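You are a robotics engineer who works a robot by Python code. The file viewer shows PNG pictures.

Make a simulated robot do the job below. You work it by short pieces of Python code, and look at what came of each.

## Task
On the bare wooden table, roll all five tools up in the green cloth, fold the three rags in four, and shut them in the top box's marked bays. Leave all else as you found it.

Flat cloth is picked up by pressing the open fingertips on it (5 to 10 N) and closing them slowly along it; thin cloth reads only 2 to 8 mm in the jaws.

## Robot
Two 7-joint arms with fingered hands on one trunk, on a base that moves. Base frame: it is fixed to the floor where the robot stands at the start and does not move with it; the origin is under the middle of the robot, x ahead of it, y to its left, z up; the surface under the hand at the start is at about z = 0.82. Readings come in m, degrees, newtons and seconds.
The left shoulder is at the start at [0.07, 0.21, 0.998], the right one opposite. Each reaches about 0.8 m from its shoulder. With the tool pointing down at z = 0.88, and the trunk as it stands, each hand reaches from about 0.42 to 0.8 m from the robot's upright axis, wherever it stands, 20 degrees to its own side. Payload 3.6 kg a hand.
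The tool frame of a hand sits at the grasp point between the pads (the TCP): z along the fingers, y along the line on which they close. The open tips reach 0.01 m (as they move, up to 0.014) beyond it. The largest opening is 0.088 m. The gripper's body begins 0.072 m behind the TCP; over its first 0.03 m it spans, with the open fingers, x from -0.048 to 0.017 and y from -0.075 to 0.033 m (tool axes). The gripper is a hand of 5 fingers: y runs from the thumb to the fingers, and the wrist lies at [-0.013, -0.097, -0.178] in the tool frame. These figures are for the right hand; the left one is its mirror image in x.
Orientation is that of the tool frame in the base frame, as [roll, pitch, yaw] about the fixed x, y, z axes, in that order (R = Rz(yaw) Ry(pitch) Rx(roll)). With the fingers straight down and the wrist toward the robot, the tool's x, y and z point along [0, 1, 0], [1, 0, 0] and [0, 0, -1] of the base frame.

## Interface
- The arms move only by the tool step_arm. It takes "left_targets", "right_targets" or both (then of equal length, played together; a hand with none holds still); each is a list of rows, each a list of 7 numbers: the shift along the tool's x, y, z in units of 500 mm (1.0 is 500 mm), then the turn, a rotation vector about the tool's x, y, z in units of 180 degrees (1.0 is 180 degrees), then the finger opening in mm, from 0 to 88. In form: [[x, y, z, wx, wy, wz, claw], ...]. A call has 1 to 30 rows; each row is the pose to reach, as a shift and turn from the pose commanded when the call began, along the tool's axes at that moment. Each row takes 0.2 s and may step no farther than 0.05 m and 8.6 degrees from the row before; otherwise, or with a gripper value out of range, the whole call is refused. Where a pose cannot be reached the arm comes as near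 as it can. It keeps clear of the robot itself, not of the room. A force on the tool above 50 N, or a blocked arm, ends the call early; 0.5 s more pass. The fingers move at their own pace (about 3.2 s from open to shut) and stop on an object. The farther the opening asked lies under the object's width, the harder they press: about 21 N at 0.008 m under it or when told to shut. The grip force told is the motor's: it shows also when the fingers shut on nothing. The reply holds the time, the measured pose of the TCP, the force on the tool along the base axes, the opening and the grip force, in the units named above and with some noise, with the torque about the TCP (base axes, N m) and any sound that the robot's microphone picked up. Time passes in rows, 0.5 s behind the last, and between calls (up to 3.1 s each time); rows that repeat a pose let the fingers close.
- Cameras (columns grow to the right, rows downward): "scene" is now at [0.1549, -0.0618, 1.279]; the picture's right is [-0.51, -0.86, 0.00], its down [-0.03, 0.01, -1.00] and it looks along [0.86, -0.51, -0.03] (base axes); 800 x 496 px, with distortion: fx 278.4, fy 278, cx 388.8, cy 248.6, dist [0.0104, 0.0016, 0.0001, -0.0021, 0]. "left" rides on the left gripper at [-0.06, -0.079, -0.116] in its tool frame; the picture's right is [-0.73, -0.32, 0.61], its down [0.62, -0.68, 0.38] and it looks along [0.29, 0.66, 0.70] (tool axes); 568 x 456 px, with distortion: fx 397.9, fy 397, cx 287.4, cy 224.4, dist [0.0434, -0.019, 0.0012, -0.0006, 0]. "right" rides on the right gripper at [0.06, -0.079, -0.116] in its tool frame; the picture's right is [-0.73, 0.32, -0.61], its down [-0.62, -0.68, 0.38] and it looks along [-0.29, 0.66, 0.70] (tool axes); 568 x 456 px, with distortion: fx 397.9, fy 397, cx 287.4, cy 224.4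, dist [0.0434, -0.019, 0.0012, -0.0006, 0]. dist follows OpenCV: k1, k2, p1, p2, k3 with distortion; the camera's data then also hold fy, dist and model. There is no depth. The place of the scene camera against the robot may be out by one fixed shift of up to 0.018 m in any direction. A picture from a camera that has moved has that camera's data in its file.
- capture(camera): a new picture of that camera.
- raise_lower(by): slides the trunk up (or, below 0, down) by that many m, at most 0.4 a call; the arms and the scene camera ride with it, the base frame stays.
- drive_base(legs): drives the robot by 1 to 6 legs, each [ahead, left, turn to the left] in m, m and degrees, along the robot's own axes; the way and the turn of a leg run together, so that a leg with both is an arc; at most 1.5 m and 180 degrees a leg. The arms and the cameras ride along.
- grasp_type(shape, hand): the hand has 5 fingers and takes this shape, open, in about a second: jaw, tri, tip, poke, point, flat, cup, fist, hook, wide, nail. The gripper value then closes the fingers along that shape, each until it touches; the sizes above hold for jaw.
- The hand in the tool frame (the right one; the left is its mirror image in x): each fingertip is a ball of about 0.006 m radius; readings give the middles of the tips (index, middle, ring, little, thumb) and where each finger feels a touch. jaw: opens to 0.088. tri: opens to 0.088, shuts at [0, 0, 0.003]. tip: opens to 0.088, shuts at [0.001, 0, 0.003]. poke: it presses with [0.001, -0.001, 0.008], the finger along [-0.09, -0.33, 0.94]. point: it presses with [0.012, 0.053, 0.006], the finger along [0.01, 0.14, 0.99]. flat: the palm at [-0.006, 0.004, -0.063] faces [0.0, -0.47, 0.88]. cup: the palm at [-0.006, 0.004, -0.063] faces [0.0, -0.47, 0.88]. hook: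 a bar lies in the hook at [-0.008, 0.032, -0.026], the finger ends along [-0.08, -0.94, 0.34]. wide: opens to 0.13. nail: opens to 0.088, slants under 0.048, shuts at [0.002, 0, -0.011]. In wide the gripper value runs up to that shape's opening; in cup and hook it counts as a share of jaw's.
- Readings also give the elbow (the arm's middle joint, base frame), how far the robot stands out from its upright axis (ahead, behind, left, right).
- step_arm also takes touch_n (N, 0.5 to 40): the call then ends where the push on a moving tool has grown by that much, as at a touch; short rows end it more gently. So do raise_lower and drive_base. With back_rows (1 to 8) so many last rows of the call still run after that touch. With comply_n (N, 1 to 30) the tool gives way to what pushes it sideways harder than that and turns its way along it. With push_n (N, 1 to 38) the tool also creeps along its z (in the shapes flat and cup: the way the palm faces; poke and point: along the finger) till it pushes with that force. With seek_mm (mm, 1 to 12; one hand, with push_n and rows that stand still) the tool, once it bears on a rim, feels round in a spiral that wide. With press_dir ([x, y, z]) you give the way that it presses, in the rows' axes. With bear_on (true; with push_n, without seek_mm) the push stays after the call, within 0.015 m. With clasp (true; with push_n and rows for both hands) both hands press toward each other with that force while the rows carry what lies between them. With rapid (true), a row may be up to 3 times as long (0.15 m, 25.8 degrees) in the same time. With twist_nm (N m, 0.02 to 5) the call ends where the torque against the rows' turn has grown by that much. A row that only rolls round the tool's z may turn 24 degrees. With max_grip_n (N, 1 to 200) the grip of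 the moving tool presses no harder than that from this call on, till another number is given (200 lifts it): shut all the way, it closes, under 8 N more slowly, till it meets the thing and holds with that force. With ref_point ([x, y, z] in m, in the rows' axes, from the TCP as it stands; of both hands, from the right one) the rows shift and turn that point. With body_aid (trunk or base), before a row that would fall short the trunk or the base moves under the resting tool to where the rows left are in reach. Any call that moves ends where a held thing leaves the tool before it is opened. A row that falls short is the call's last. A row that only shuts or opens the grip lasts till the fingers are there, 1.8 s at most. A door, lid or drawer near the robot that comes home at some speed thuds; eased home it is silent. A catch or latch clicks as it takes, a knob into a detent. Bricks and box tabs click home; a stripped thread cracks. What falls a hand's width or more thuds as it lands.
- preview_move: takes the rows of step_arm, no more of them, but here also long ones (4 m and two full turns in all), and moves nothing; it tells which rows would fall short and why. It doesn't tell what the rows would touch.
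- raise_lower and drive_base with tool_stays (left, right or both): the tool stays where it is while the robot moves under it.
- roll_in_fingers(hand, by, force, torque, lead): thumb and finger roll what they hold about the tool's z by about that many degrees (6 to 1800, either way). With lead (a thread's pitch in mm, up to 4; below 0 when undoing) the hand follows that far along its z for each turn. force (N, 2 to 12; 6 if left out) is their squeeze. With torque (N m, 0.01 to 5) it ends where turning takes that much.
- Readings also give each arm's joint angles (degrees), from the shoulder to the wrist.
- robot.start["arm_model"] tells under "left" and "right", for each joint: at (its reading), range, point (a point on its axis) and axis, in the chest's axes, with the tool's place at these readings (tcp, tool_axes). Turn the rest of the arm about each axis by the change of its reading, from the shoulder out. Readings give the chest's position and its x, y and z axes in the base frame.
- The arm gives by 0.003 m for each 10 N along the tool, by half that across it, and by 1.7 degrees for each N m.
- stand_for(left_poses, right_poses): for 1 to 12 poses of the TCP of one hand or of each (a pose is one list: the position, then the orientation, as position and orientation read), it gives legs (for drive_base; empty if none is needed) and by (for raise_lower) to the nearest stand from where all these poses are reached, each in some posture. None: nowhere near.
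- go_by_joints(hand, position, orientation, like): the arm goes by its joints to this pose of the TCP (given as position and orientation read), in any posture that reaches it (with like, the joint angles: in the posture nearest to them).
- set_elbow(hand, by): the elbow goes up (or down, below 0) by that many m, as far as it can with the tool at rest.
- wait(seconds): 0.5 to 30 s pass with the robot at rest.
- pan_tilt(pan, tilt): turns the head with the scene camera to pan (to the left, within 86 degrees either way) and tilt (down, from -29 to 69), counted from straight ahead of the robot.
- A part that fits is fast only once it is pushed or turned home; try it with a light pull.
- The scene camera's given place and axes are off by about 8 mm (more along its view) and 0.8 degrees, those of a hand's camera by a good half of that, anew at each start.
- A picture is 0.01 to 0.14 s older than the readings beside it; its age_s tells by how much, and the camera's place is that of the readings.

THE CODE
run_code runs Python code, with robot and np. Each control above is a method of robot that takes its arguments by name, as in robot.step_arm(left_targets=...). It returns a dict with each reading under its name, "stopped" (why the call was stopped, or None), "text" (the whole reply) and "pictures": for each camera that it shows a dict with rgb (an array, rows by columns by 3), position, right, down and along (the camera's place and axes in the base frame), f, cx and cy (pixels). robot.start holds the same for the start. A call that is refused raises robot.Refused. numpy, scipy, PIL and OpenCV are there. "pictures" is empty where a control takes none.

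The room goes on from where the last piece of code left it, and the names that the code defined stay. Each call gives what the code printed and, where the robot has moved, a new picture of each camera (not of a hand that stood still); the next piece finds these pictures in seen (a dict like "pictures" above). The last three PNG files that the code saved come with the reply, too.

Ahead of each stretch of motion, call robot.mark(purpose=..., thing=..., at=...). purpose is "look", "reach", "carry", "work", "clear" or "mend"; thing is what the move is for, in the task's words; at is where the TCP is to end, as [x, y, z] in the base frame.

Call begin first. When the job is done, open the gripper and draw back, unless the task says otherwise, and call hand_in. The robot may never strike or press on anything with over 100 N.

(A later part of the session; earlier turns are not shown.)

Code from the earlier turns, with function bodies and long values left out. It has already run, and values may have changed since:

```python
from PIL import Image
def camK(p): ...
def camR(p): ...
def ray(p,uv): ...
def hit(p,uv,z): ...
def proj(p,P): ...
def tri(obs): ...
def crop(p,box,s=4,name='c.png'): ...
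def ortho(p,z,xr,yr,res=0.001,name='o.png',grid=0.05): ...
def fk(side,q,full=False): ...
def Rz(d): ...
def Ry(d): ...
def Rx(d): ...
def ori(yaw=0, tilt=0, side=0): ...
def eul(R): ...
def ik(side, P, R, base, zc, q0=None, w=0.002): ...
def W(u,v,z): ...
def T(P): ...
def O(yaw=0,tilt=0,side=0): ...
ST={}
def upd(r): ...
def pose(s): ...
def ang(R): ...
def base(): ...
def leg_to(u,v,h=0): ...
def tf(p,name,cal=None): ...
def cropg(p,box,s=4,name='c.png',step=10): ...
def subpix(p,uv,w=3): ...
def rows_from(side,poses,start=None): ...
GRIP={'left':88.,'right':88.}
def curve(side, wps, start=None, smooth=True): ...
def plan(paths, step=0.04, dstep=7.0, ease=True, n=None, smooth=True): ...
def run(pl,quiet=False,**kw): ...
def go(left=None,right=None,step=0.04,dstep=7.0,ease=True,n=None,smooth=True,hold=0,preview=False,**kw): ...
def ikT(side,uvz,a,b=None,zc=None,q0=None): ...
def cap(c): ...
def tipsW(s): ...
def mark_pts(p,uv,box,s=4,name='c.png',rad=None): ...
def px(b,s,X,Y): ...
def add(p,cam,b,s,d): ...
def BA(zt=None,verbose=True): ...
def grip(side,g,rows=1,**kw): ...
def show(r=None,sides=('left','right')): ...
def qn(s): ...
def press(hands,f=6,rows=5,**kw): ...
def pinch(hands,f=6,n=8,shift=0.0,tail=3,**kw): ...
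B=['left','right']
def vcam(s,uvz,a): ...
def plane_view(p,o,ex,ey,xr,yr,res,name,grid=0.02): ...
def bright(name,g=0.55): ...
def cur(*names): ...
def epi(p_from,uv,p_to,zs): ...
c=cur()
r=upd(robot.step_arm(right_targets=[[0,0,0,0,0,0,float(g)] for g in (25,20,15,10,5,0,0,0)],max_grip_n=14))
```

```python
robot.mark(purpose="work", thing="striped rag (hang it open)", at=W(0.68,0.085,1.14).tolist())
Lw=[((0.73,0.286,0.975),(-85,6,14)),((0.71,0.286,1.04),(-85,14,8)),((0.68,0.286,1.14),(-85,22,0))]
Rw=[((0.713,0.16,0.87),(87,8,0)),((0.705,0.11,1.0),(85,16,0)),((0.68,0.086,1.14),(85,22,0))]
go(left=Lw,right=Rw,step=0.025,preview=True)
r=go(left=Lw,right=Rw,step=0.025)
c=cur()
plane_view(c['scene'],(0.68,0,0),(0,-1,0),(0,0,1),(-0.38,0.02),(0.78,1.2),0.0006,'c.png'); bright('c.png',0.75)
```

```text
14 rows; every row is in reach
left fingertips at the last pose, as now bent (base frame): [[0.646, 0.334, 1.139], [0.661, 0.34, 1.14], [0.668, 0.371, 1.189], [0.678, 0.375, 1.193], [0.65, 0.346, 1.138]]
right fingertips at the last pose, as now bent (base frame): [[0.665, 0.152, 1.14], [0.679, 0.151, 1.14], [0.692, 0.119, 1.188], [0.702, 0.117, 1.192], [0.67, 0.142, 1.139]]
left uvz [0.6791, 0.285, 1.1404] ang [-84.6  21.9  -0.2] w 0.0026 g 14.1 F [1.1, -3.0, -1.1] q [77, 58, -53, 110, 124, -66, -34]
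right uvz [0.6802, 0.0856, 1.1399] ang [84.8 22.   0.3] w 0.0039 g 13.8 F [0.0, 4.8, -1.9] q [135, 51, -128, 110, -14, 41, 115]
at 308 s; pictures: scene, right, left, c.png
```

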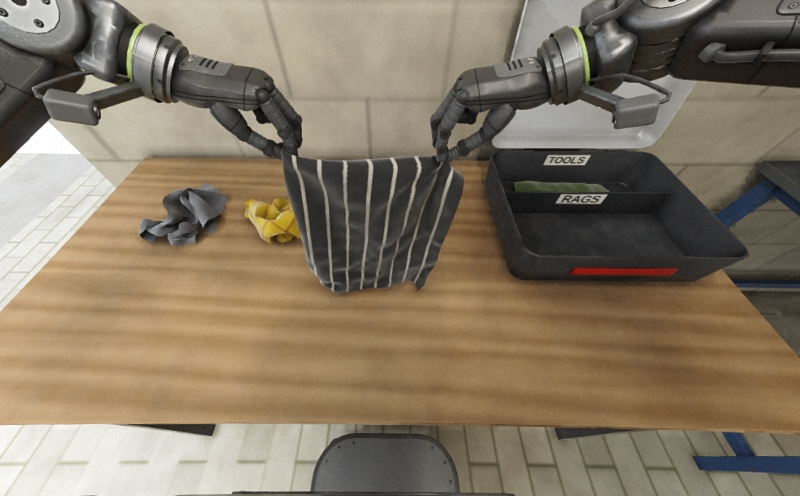

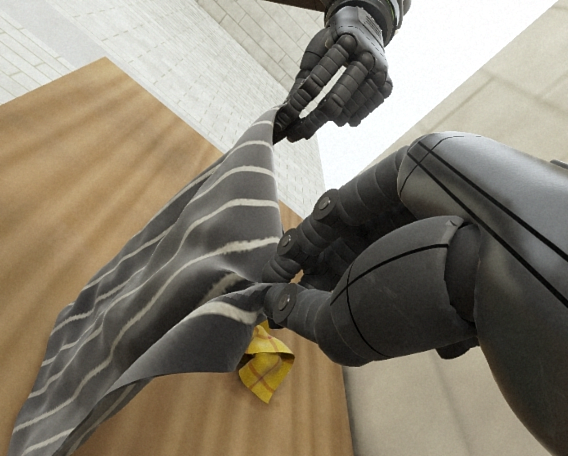

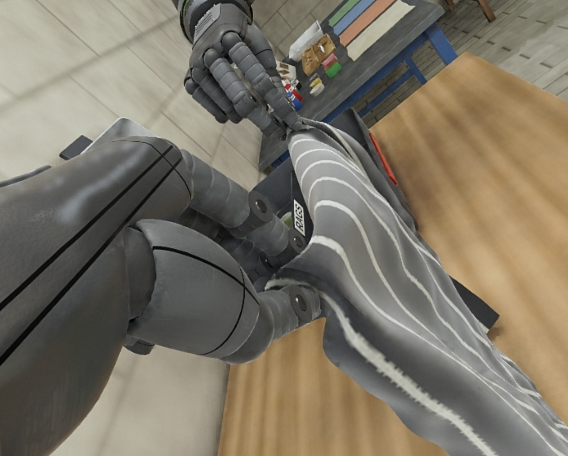

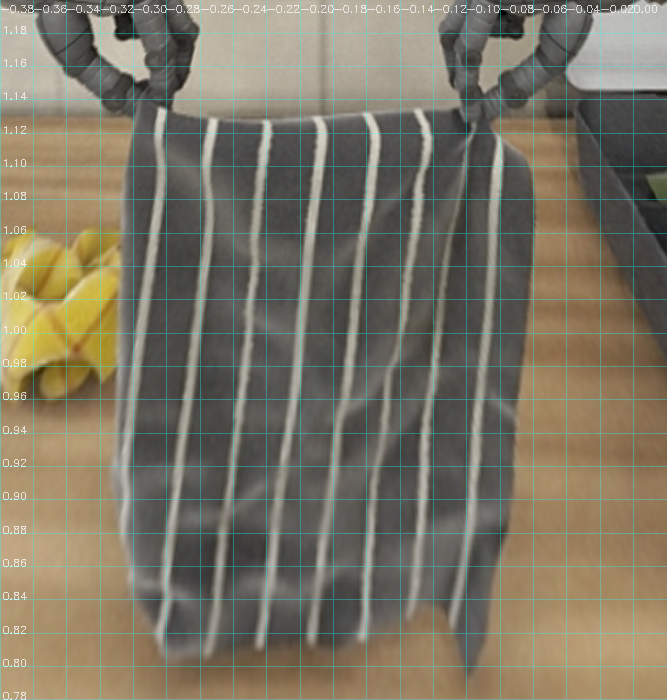

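```python
robot.mark(purpose="work", thing="striped rag (lay it flat)", at=W(0.66,0.26,0.97).tolist())
def both(pts,vl,vr,al,ar):
    return [((u,vl,z),a) for (u,z),a in zip(pts,al)],[((u,vr,z),a) for (u,z),a in zip(pts,ar)]
pts=[(0.76,1.15),(0.84,1.145),(0.84,1.115),(0.76,1.045),(0.68,0.975)]
al=[(-82,22,0),(-80,22,0),(-80,22,0),(-82,18,5),(-84,12,10)]; ar=[(-a,b,-s) for a,b,s in al]
Lw,Rw=both(pts,0.262,0.068,al,ar)
go(left=Lw,right=Rw,step=0.022,preview=True)
r=go(left=Lw,right=Rw,step=0.022)
c=cur()
ortho(c['scene'],0.823,(0.56,0.92),(-0.05,0.4),0.0005,'c.png',grid=0.02); bright('c.png',0.75)
```

```text
21 rows; every row is in reach
left fingertips at the last pose, as now bent (base frame): [[0.65, 0.311, 0.971], [0.664, 0.318, 0.975], [0.664, 0.338, 1.03], [0.672, 0.342, 1.036], [0.653, 0.324, 0.972]]
right fingertips at the last pose, as now bent (base frame): [[0.666, 0.135, 0.972], [0.681, 0.131, 0.975], [0.684, 0.111, 1.031], [0.693, 0.109, 1.036], [0.671, 0.124, 0.974]]
left uvz [0.681, 0.2619, 0.9752] ang [-84.   11.9  10.4] w 0.0026 g 14.0 F [0.9, -1.0, -0.1] q [68, 59, -70, 120, 97, -48, -35]
right uvz [0.6806, 0.068, 0.9747] ang [ 84.   12.1 -10.3] w 0.0039 g 13.7 F [-0.2, 2.8, -1.9] q [125, 49, -141, 120, -32, 17, 108]
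at 314 s; pictures: scene, right, left, c.png
```

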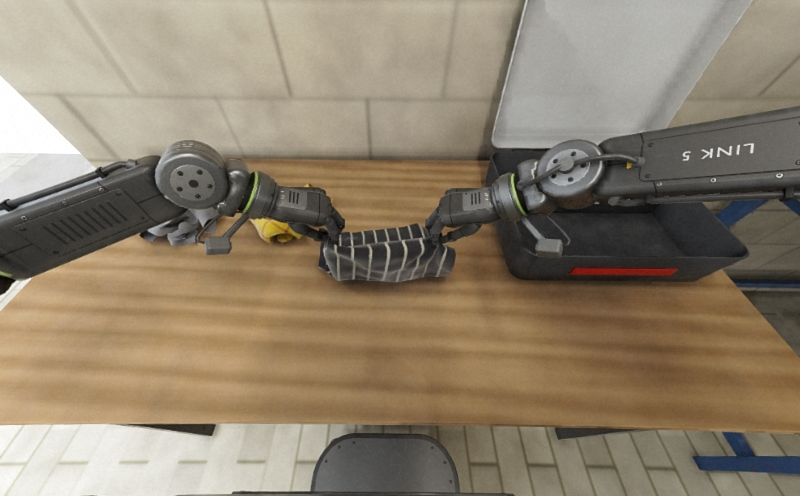

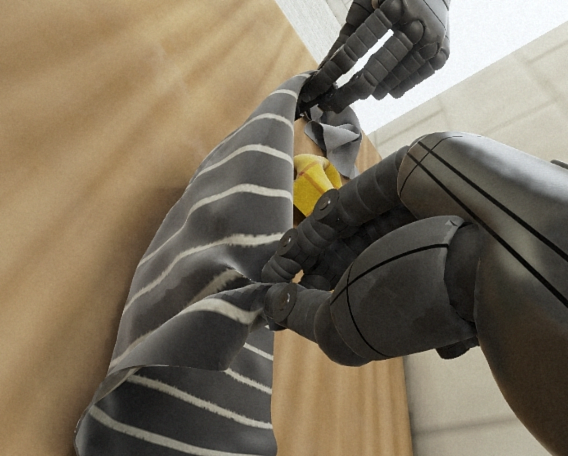

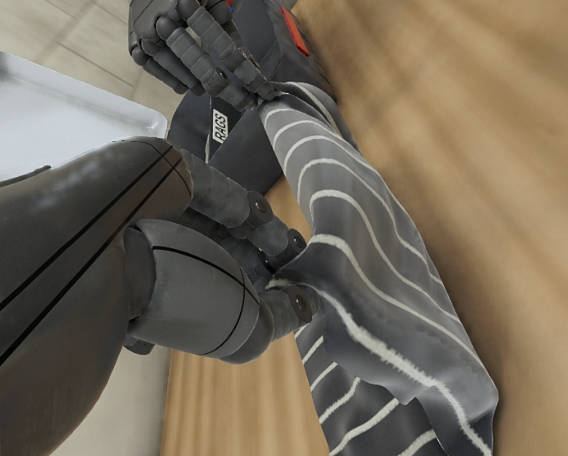

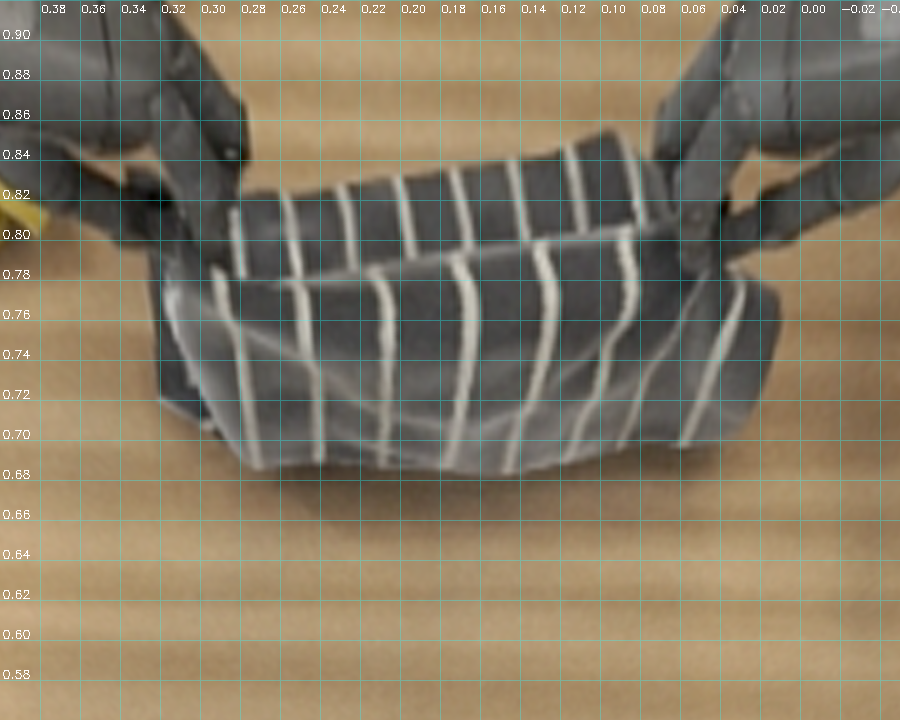

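```python
robot.mark(purpose="work", thing="striped rag (first fold)", at=W(0.80,0.298,0.842).tolist())
Lw=[((0.70,0.268,0.952),(-82,10,8)),((0.745,0.283,0.92),(-79,8,4)),((0.785,0.295,0.878),(-77,5,0)),((0.797,0.298,0.856),(-77,4,0))]
Rw=[((0.705,0.075,0.952),(86,10,-8)),((0.76,0.092,0.92),(88,8,-4)),((0.808,0.105,0.878),(88,5,0)),((0.822,0.108,0.856),(88,4,0))]
go(left=Lw,right=Rw,step=0.018,preview=True)
r=go(left=Lw,right=Rw,step=0.018)
c=cur()
ortho(c['scene'],0.826,(0.62,0.92),(0.0,0.4),0.0004,'c.png',grid=0.02); bright('c.png',0.75)
```

```text
12 rows; every row is in reach
left fingertips at the last pose, as now bent (base frame): [[0.763, 0.356, 0.851], [0.777, 0.364, 0.853], [0.786, 0.38, 0.909], [0.795, 0.385, 0.913], [0.765, 0.369, 0.854]]
right fingertips at the last pose, as now bent (base frame): [[0.802, 0.186, 0.853], [0.817, 0.184, 0.854], [0.831, 0.172, 0.91], [0.841, 0.171, 0.914], [0.808, 0.176, 0.856]]
left uvz [0.797, 0.298, 0.8555] ang [-77.2   4.   -0.3] w 0.0026 g 13.8 F [0.4, -1.5, 0.8] q [64, 40, -74, 78, 103, -56, -52]
right uvz [0.8222, 0.1088, 0.8561] ang [88.   4.1  0. ] w 0.0037 g 13.6 F [-0.5, 2.3, -0.2] q [92, 20, -125, 61, -22, 45, 97]
at 317 s; pictures: scene, right, left, c.png
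```

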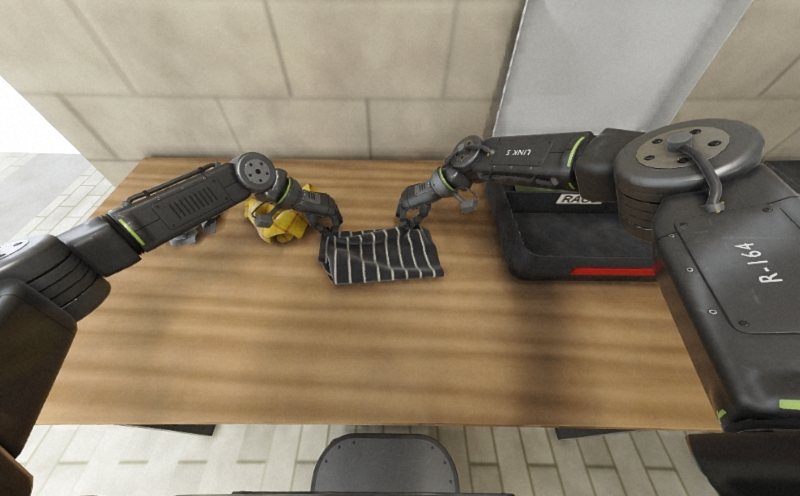

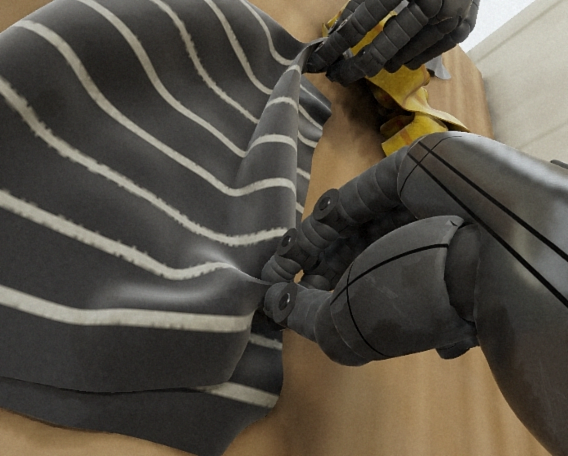

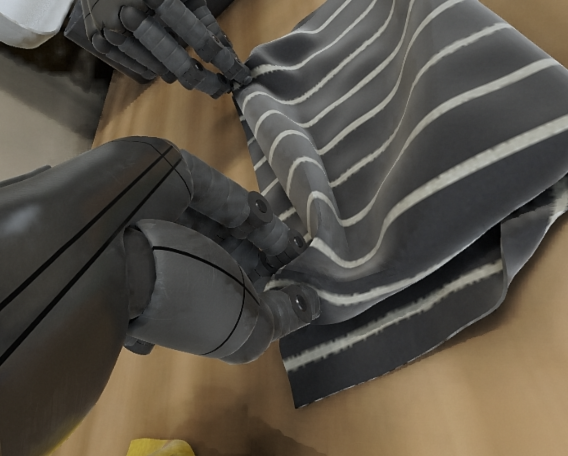

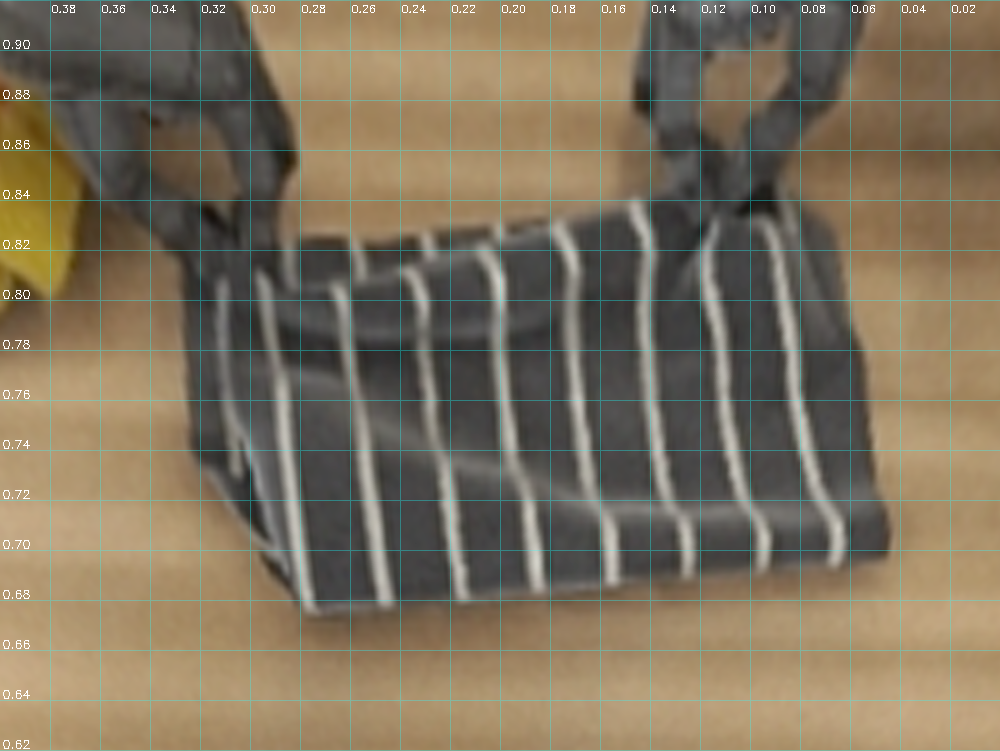

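```python
r=go(left=[((0.802,0.298,0.838),)],right=[((0.828,0.11,0.838),)],step=0.009)
robot.mark(purpose="clear", thing="striped rag", at=W(0.80,0.33,0.91).tolist())
r=go(left=[((0.803,0.306,0.838),None,26)],right=[((0.829,0.102,0.838),None,26)],n=4,hold=2)
r=go(left=[((0.812,0.315,0.86),None,30),((0.80,0.33,0.92),(-70,4,0),34)],right=[((0.835,0.095,0.86),None,30),((0.81,0.06,0.92),(75,4,0),34)],step=0.025)
c=cur()
ortho(c['scene'],0.826,(0.62,0.92),(0.0,0.4),0.0004,'c.png',grid=0.02); bright('c.png',0.75)
ortho(c['left'],0.826,(0.62,0.92),(0.0,0.4),0.0004,'b.png',grid=0.02); bright('b.png',0.75)
ortho(c['right'],0.826,(0.62,0.92),(0.0,0.4),0.0004,'a.png',grid=0.02); bright('a.png',0.75)
```

```text
left uvz [0.802, 0.298, 0.8379] ang [-77.1   4.1  -0.3] w 0.0026 g 14.3 F [0.5, -1.3, 0.6] q [63, 39, -74, 75, 103, -55, -55]
right uvz [0.8281, 0.1091, 0.8373] ang [88.1  4.   0.1] w 0.0037 g 14.0 F [-0.4, 2.1, -0.2] q [89, 18, -124, 56, -22, 46, 94]
left uvz [0.8032, 0.306, 0.838] ang [-77.2   4.   -0.2] w 0.0279 g 0.2 F [0.3, 0.0, -0.2] q [63, 39, -73, 74, 104, -56, -56]
right uvz [0.8287, 0.1014, 0.8385] ang [88.1  4.   0.1] w 0.0272 g 0.0 F [0.2, 1.0, -0.3] q [89, 19, -124, 56, -22, 47, 94]
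   {'left_mean force': [0.16, -0.03, -0.21], 'right_mean force': [0.29, 0.98, -0.49]}
left uvz [0.7997, 0.3298, 0.9199] ang [-70.1   4.   -0.2] w 0.0347 g 0.1 F [0.4, 0.0, -0.4] q [69, 48, -72, 86, 102, -58, -42]
right uvz [0.8102, 0.0597, 0.9198] ang [74.9  3.9 -0.2] w 0.0347 g 0.0 F [0.6, 0.7, -0.6] q [106, 33, -130, 81, -27, 35, 114]
at 322 s; pictures: scene, right, left, c.png, b.png, a.png
```

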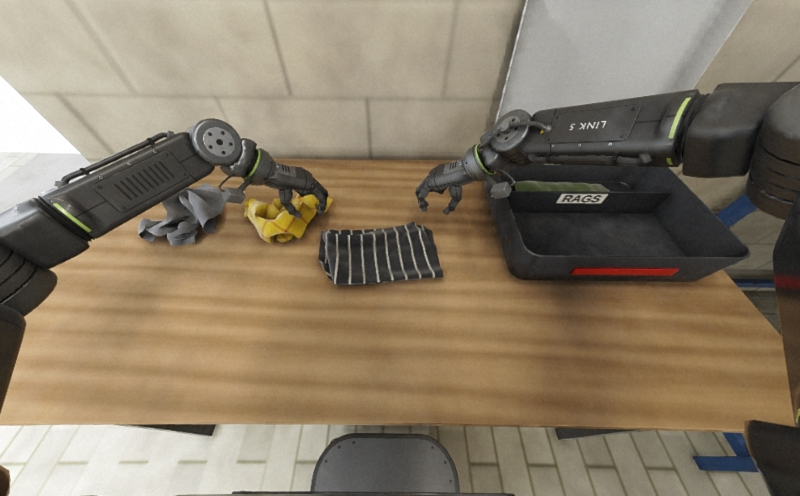

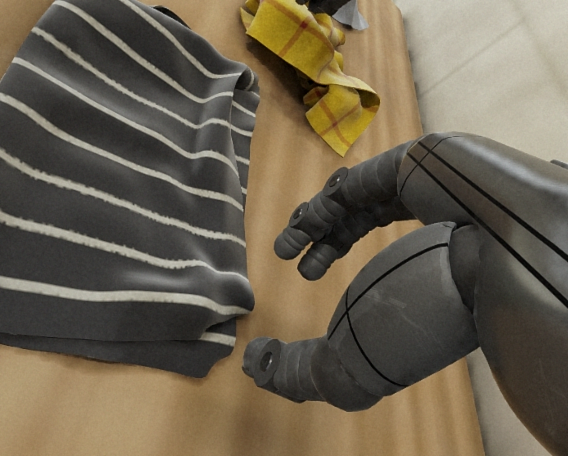

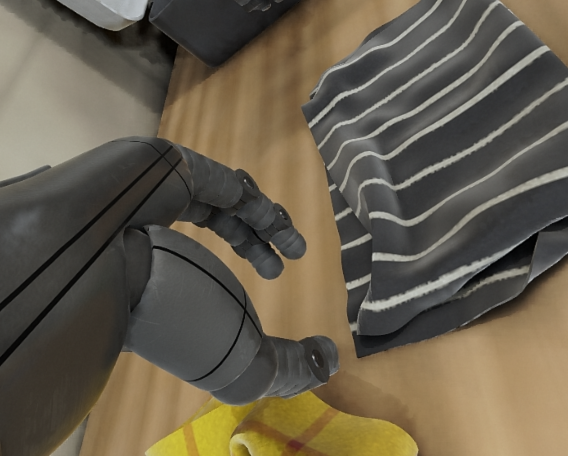

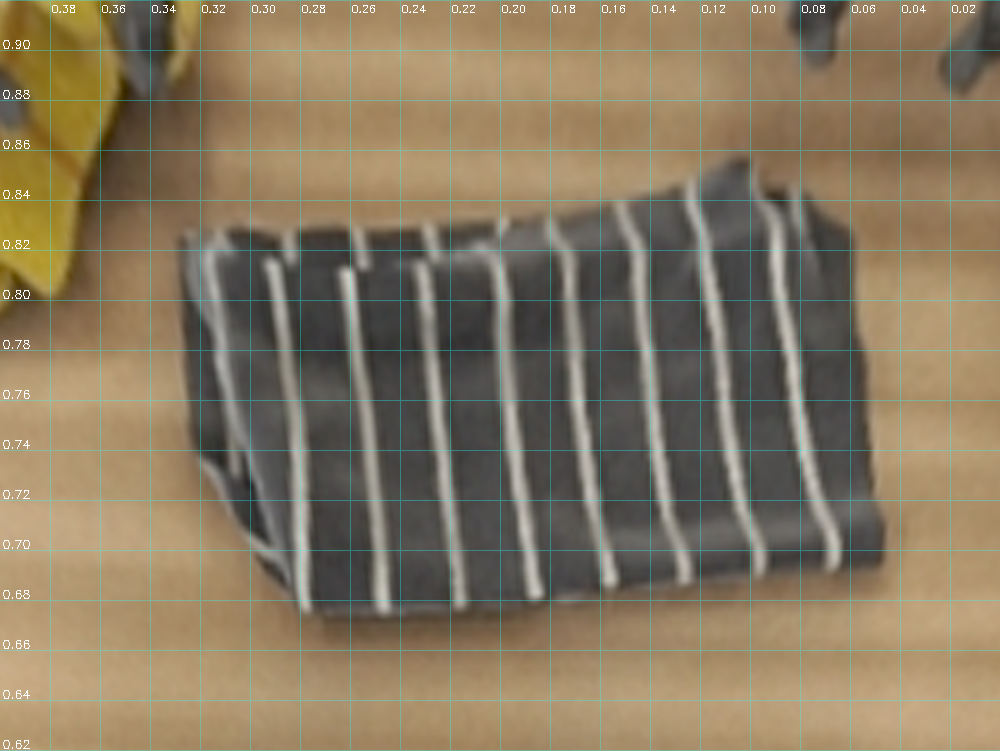

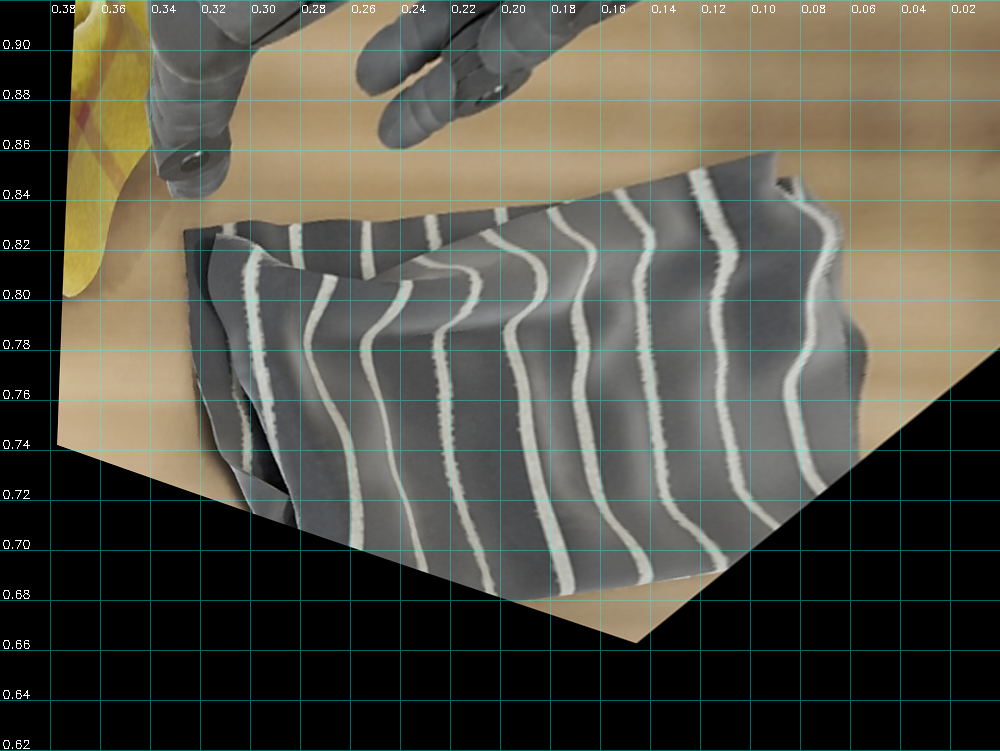

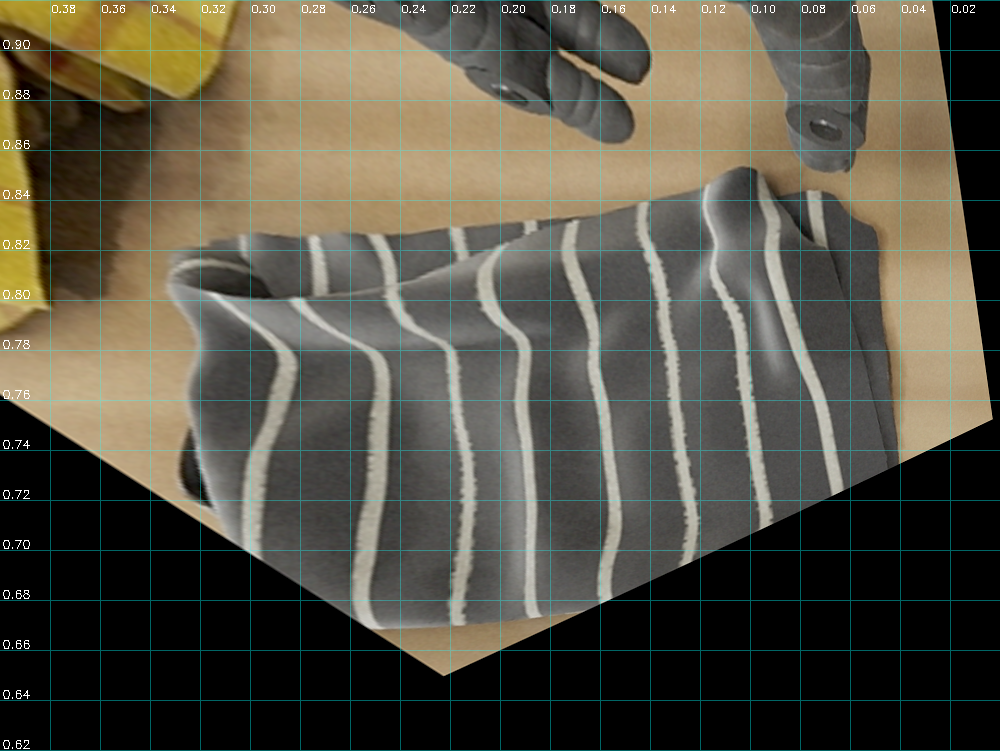

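```python
d=cur()
Image.fromarray(d['scene']['rgb']).resize((1600,992),Image.LANCZOS).save('s.png')
ortho(d['scene'],0.825,(0.42,1.12),(-0.55,0.92),0.001,'o.png')
im=np.hstack([d['left']['rgb'],d['right']['rgb']]); Image.fromarray(im).resize((1704,684),Image.LANCZOS).save('h.png')
show(None)
print(ST.keys())
```

```text
left uvz [0.7997, 0.3298, 0.9199] ang [-70.1   4.   -0.2] w 0.0347 g 0.1 F [0.4, 0.0, -0.4] q [69, 48, -72, 86, 102, -58, -42]
right uvz [0.8102, 0.0597, 0.9198] ang [74.9  3.9 -0.2] w 0.0347 g 0.0 F [0.6, 0.7, -0.6] q [106, 33, -130, 81, -27, 35, 114]
dict_keys(['stopped', 't', 'left_position', 'left_orientation', 'left_ft_force', 'left_wrist_torque', 'left_width', 'left_grasp_force', 'left_shape', 'left_fingertips', 'left_joint angles', 'left_elbow', 'right_position', 'right_orientation', 'right_ft_force', 'right_wrist_torque', 'right_width', 'right_grasp_force', 'right_shape', 'right_fingertips', 'right_joint angles', 'right_elbow', 'trunk travel left (down, up)', 'robot x, y, heading', 'stands out', 'chest position', 'chest axes', 'head pan, tilt', 'arm_model', "left joints allow a turn about the tool's z of", 'left_mean force', 'left_touch', 'right_mean force', 'stopped in row 3 (left hand)', 'stopped in row 8 (left hand)', 'stopped in row 4 (left hand)', "right joints allow a turn about the tool's z of", 'right_touch', 'stopped in row 5 (right hand)', 'stopped in row 5 (left hand)', 'stopped in row 7 (right hand)', 'stopped in row 8 (right hand)', 'stopped in row 6 (left hand)', 'stopped in row 7 (left hand)'])
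at 322 s; pictures: s.png, o.png, h.png
```

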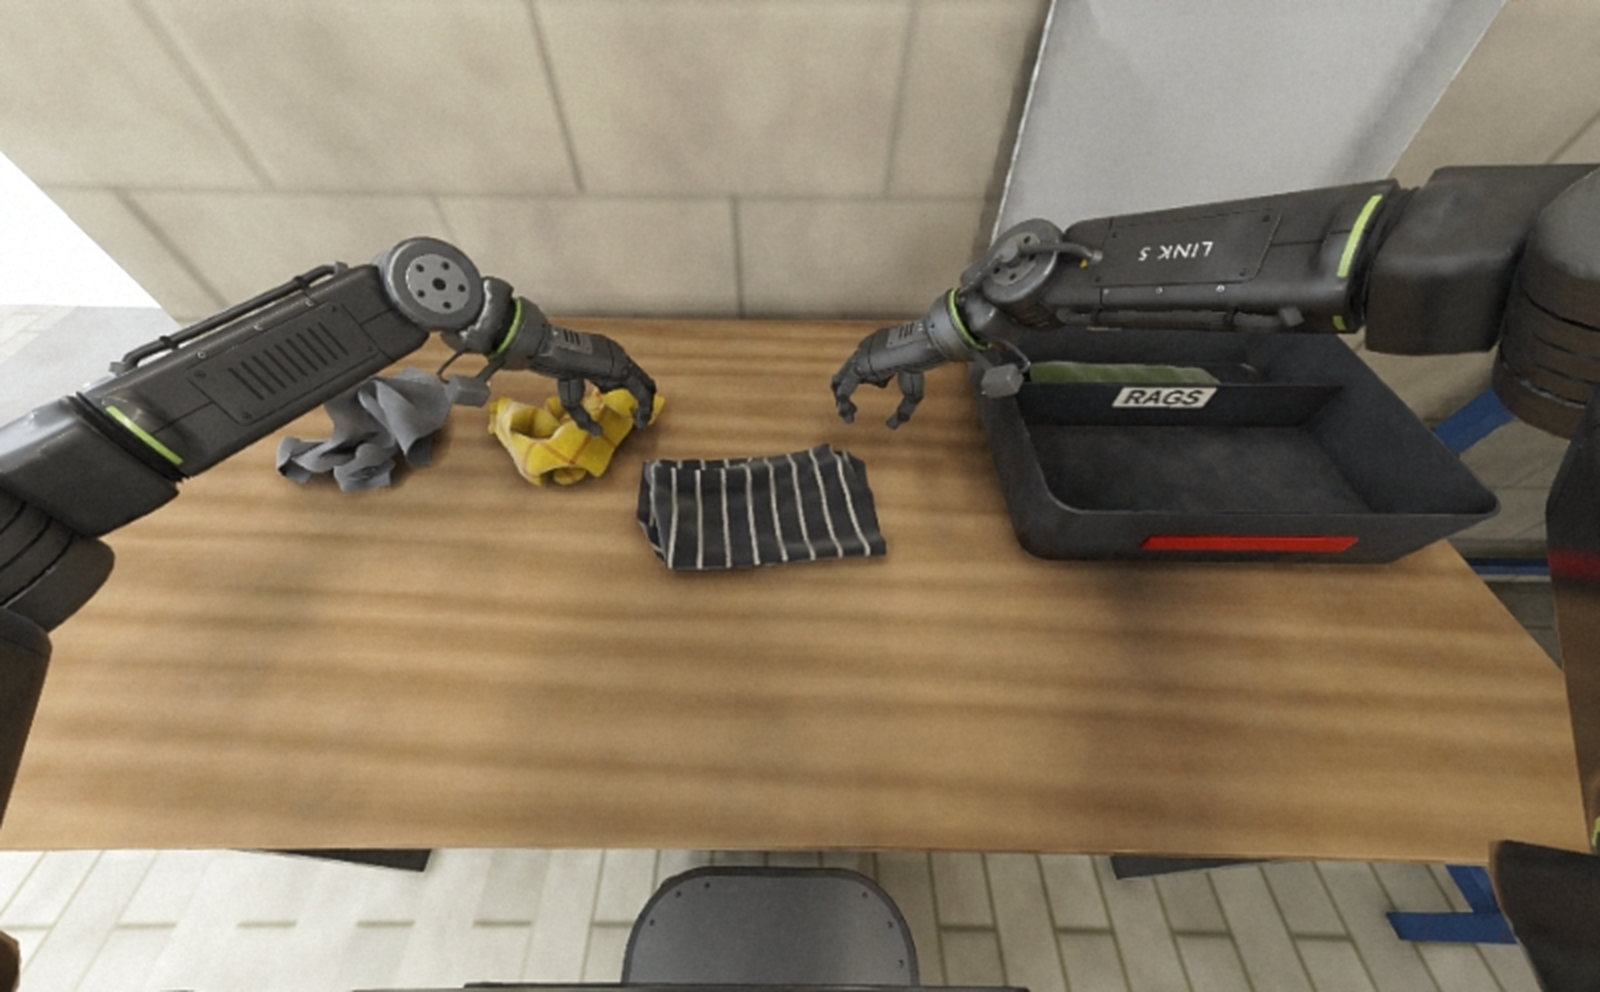

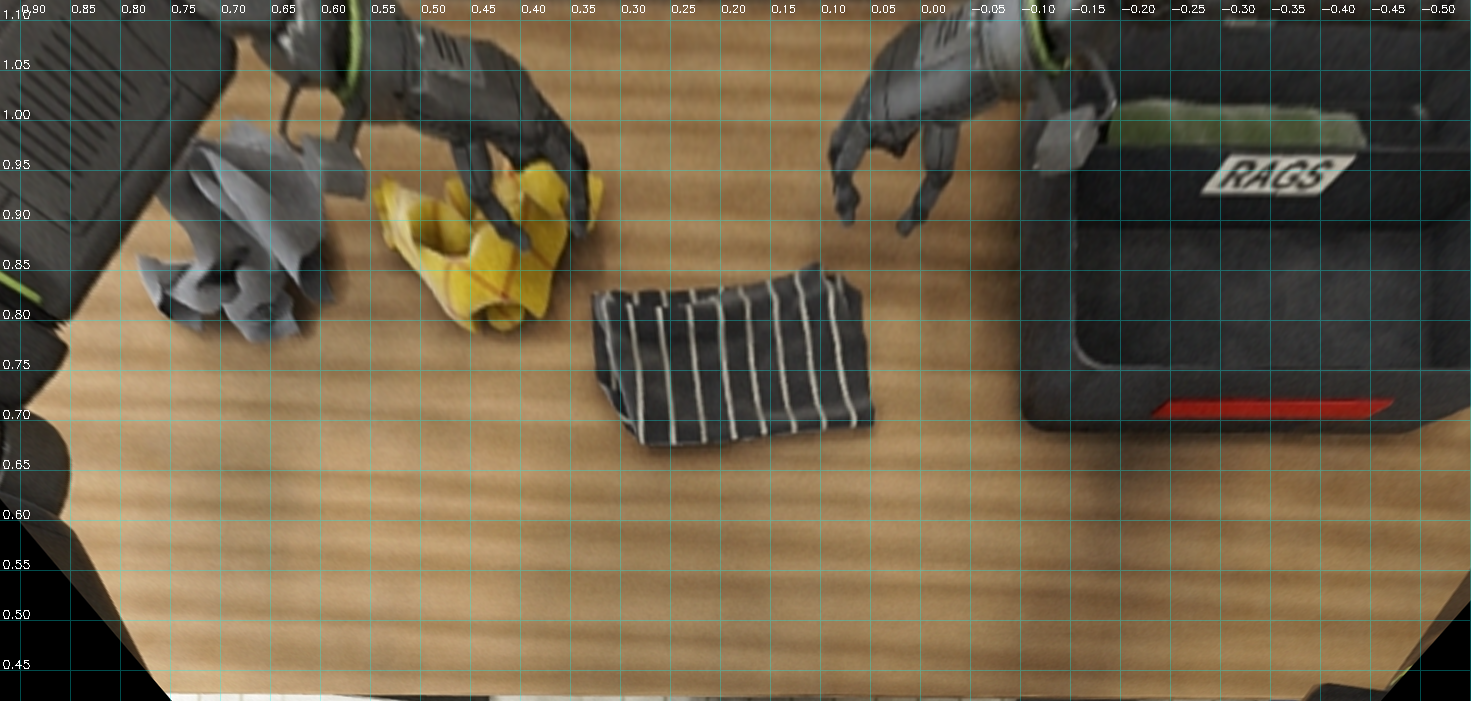

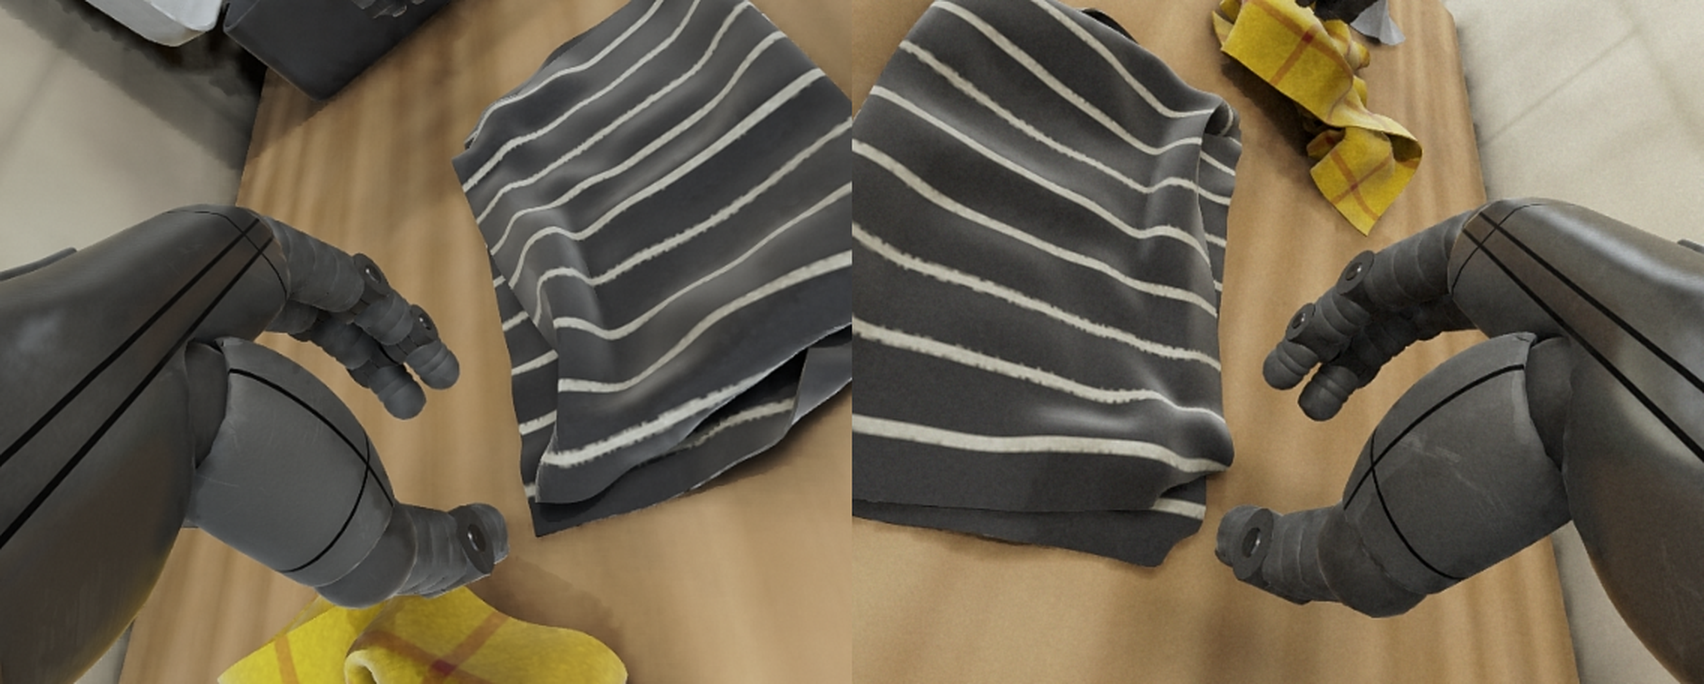

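```python
a=ortho(d['left'],0.825,(0.65,0.88),(0.02,0.36),0.0004,'o1.png',grid=0.02)
b=ortho(d['right'],0.825,(0.65,0.88),(0.02,0.36),0.0004,'o2.png',grid=0.02)
print(ST['chest position'],base(),ST['trunk travel left (down, up)'])
for s in B: print(s,[(j['range']) for j in robot.start['arm_model'][s]['joints']] if 'joints' in robot.start['arm_model'][s] else robot.start['arm_model'][s].keys())
print(ikT('left',(0.705,0.188,0.83),(-78,0,0),q0=qn('left')))
print(ikT('right',(0.803,0.197,0.83),(92,0,0),q0=qn('right')))
print(ikT('right',(0.705,0.188,0.83),(85,0,0),q0=qn('right')))
print(ikT('left',(0.803,0.197,0.83),(-88,0,0),q0=qn('left')))
bb=(0.232,-0.235,0)
for v,z in [(-0.47,1.08),(-0.47,0.96),(-0.35,0.84),(-0.24,0.84)]:
    print(v,z,'L near',ikT('left',(0.735,v,z),(-83,0,0),b=bb,q0=qn('left')),'R far',ikT('right',(0.833,v,z),(87,0,0),b=bb,q0=qn('right')))
print(np.round(ST['right_fingertips'],3))
```

```text
[0.2208, 0.1865, 1.1647] [0.232 0.165 0.1  ] [-0.702, 0.238]
left dict_keys(['at', 'range', 'point', 'axis', 'slides', 'tcp', 'tool_axes'])
right dict_keys(['at', 'range', 'point', 'axis', 'slides', 'tcp', 'tool_axes'])
(array([ 61.,  35., -81.,  99.,  78., -51., -20.]), np.float64(0.0), np.float64(0.0), array([0.535, 0.53 , 1.041]))
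(array([  88.,    7., -125.,   55.,  -27.,   43.,  104.]), np.float64(0.0), np.float64(0.0), array([ 0.607, -0.057,  1.14 ]))
(array([ 102.,   13., -138.,   93.,  -29.,   14.,  120.]), np.float64(0.0), np.float64(0.0), array([ 0.601, -0.096,  1.208]))
(array([ 66.,  22., -78.,  64., 100., -60., -57.]), np.float64(0.0), np.float64(0.0), array([0.573, 0.463, 1.052]))
-0.47 1.08 L near (array([ 95., -13., -77.,  53.,  98., -67., -18.]), np.float64(0.0), np.float64(0.0), array([ 0.59 , -0.123,  1.197])) R far (array([ 115.,   35., -126.,   55.,  -25.,   78.,  100.]), np.float64(0.0), np.float64(0.0), array([ 0.546, -0.602,  1.264]))
-0.47 0.96 L near (array([ 82., -12., -82.,  56.,  90., -58., -19.]), np.float64(0.0), np.float64(0.0), array([ 0.592, -0.115,  1.127])) R far (array([ 104.,   37., -127.,   58.,  -25.,   66.,   93.]), np.float64(0.0), np.float64(0.0), array([ 0.556, -0.609,  1.211]))
-0.35 0.84 L near (array([ 67.,  10., -84.,  75.,  82., -51., -23.]), np.float64(0.0), np.float64(0.0), array([ 0.585, -0.001,  1.05 ])) R far (array([  90.,   23., -125.,   55.,  -26.,   50.,   95.]), np.float64(0.0), np.float64(0.0), array([ 0.592, -0.542,  1.147]))
-0.24 0.84 L near (array([ 65.,  28., -82.,  88.,  86., -52., -30.]), np.float64(0.0), np.float64(0.0), array([0.561, 0.093, 1.05 ])) R far (array([  88.,    9., -125.,   50.,  -26.,   46.,  104.]), np.float64(0.0), np.float64(0.0), array([ 0.606, -0.469,  1.14 ]))
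[[ 0.008  0.022  0.003]
 [-0.008  0.023  0.003]
 [-0.021 -0.006 -0.046]
 [-0.03  -0.006 -0.052]
 [ 0.    -0.022  0.002]]
at 322 s; pictures: o1.png, o2.png
```

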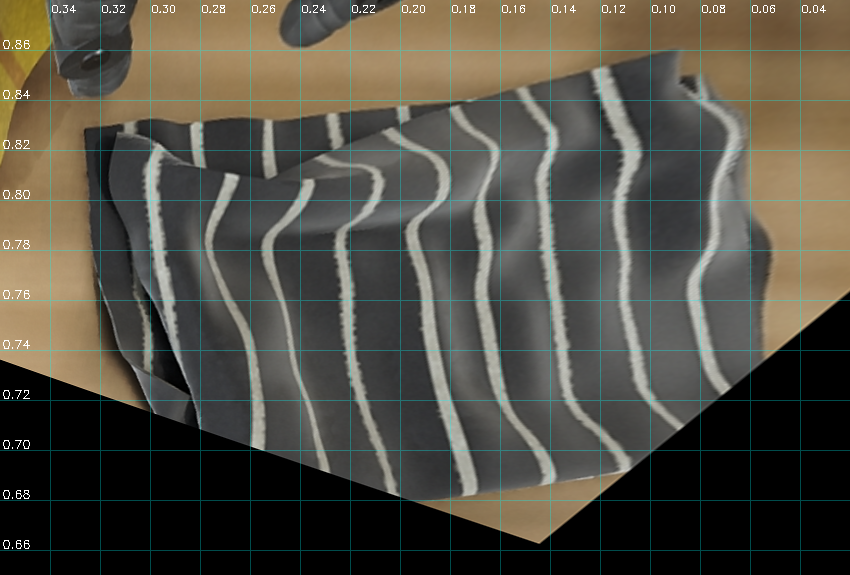

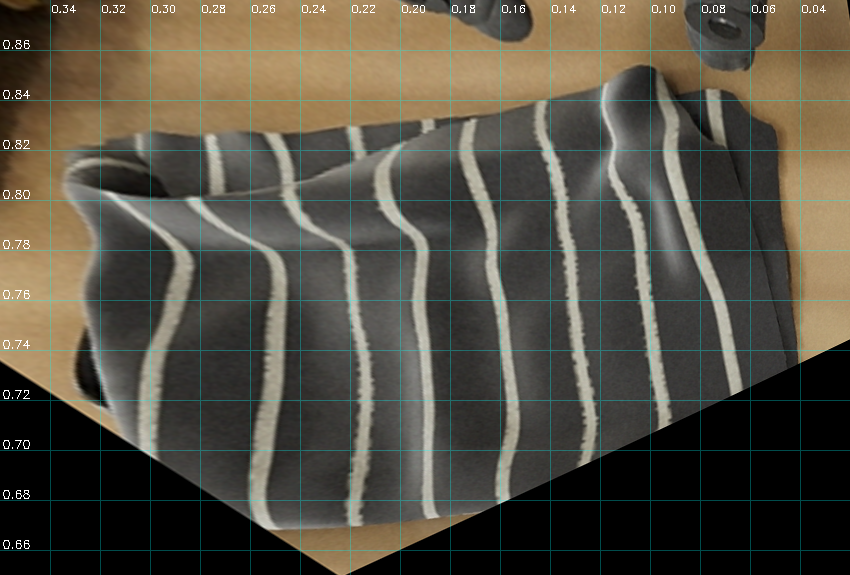

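```python
print(robot.start['arm_model']['left']['range'])
Lw=[((0.725,0.215,0.885),(-78,1,0),44),((0.700,0.183,0.838),(-82,0,0),44)]
Rw=[((0.812,0.165,0.885),(88,1,0),44),((0.808,0.192,0.838),(93,0,0),44)]
r=go(left=Lw,right=Rw,preview=True)
```

```text
[[-66.0, 170.0], [-23.0, 147.0], [-147.0, 147.0], [2.0, 144.0], [-164.0, 164.0], [-81.0, 81.0], [-172.0, 172.0]]
7 rows; every row is in reach
left fingertips at the last pose, as now bent (base frame): [[0.68, 0.22, 0.834], [0.694, 0.223, 0.834], [0.701, 0.254, 0.884], [0.71, 0.258, 0.889], [0.676, 0.267, 0.835]]
right fingertips at the last pose, as now bent (base frame): [[0.777, 0.284, 0.835], [0.791, 0.286, 0.835], [0.809, 0.259, 0.884], [0.818, 0.26, 0.89], [0.791, 0.239, 0.836]]
at 322 s; pictures: scene
```

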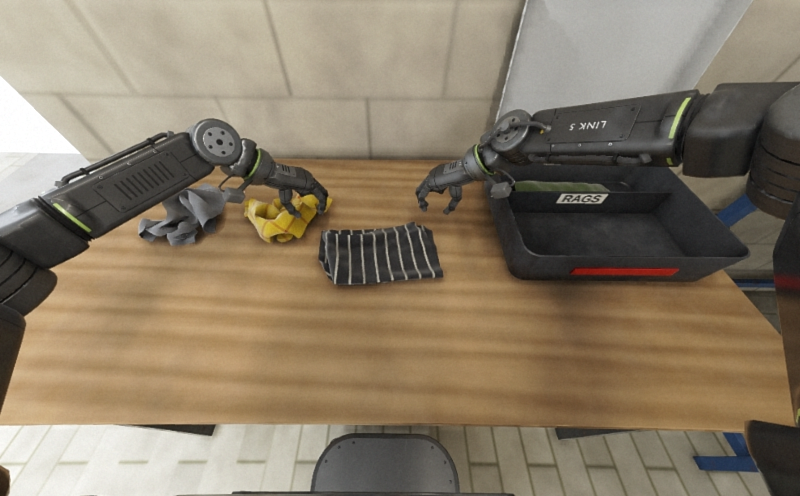

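```python
Lw=[((0.725,0.215,0.885),(-78,1,0),44),((0.700,0.183,0.836),(-82,1,0),44)]
Rw=[((0.812,0.165,0.885),(88,1,0),44),((0.808,0.192,0.836),(93,1,0),44)]
robot.mark(purpose='reach',thing='striped rag, both ends of its centre line',at=W(0.808,0.192,0.832).tolist())
r=go(left=Lw,right=Rw)
r=press(B,7,4)
print(ST.get('left_touch'),ST.get('right_touch'))
d=cur()
im=np.hstack([d['left']['rgb'],d['right']['rgb']]); Image.fromarray(im).resize((1704,684),Image.LANCZOS).save('h.png')
```

```text
left uvz [0.7, 0.1834, 0.8358] ang [-81.9   1.    0.1] w 0.0428 g 0.0 F [0.3, 0.2, 0.5] q [64, 35, -84, 99, 82, -49, -24]
right uvz [0.8069, 0.1925, 0.8361] ang [93.1  1.   0.4] w 0.0435 g 0.0 F [0.7, 0.0, 0.1] q [87, 9, -120, 54, -32, 46, 104]
left uvz [0.6999, 0.1827, 0.8312] ang [-81.8   0.8   0.2] w 0.0439 g 0.0 F [-1.3, -0.5, 10.9] q [64, 35, -84, 98, 82, -49, -25]
right uvz [0.8069, 0.1926, 0.8305] ang [93.   0.9  0.2] w 0.044 g 0.0 F [1.4, 0.8, 9.1] q [86, 8, -120, 52, -32, 46, 103]
   {'left_mean force': [-0.1, 0.18, 4.37], 'right_mean force': [1.05, 0.4, 3.37]}
[[-0.0109, 0.0159, -0.0069], None, None, None, [-0.0052, -0.0032, -0.01]] [[0.0065, 0.0205, -0.0152], None, None, None, [0.001, -0.0042, -0.0125]]
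at 325 s; pictures: scene, right, left, h.png
```

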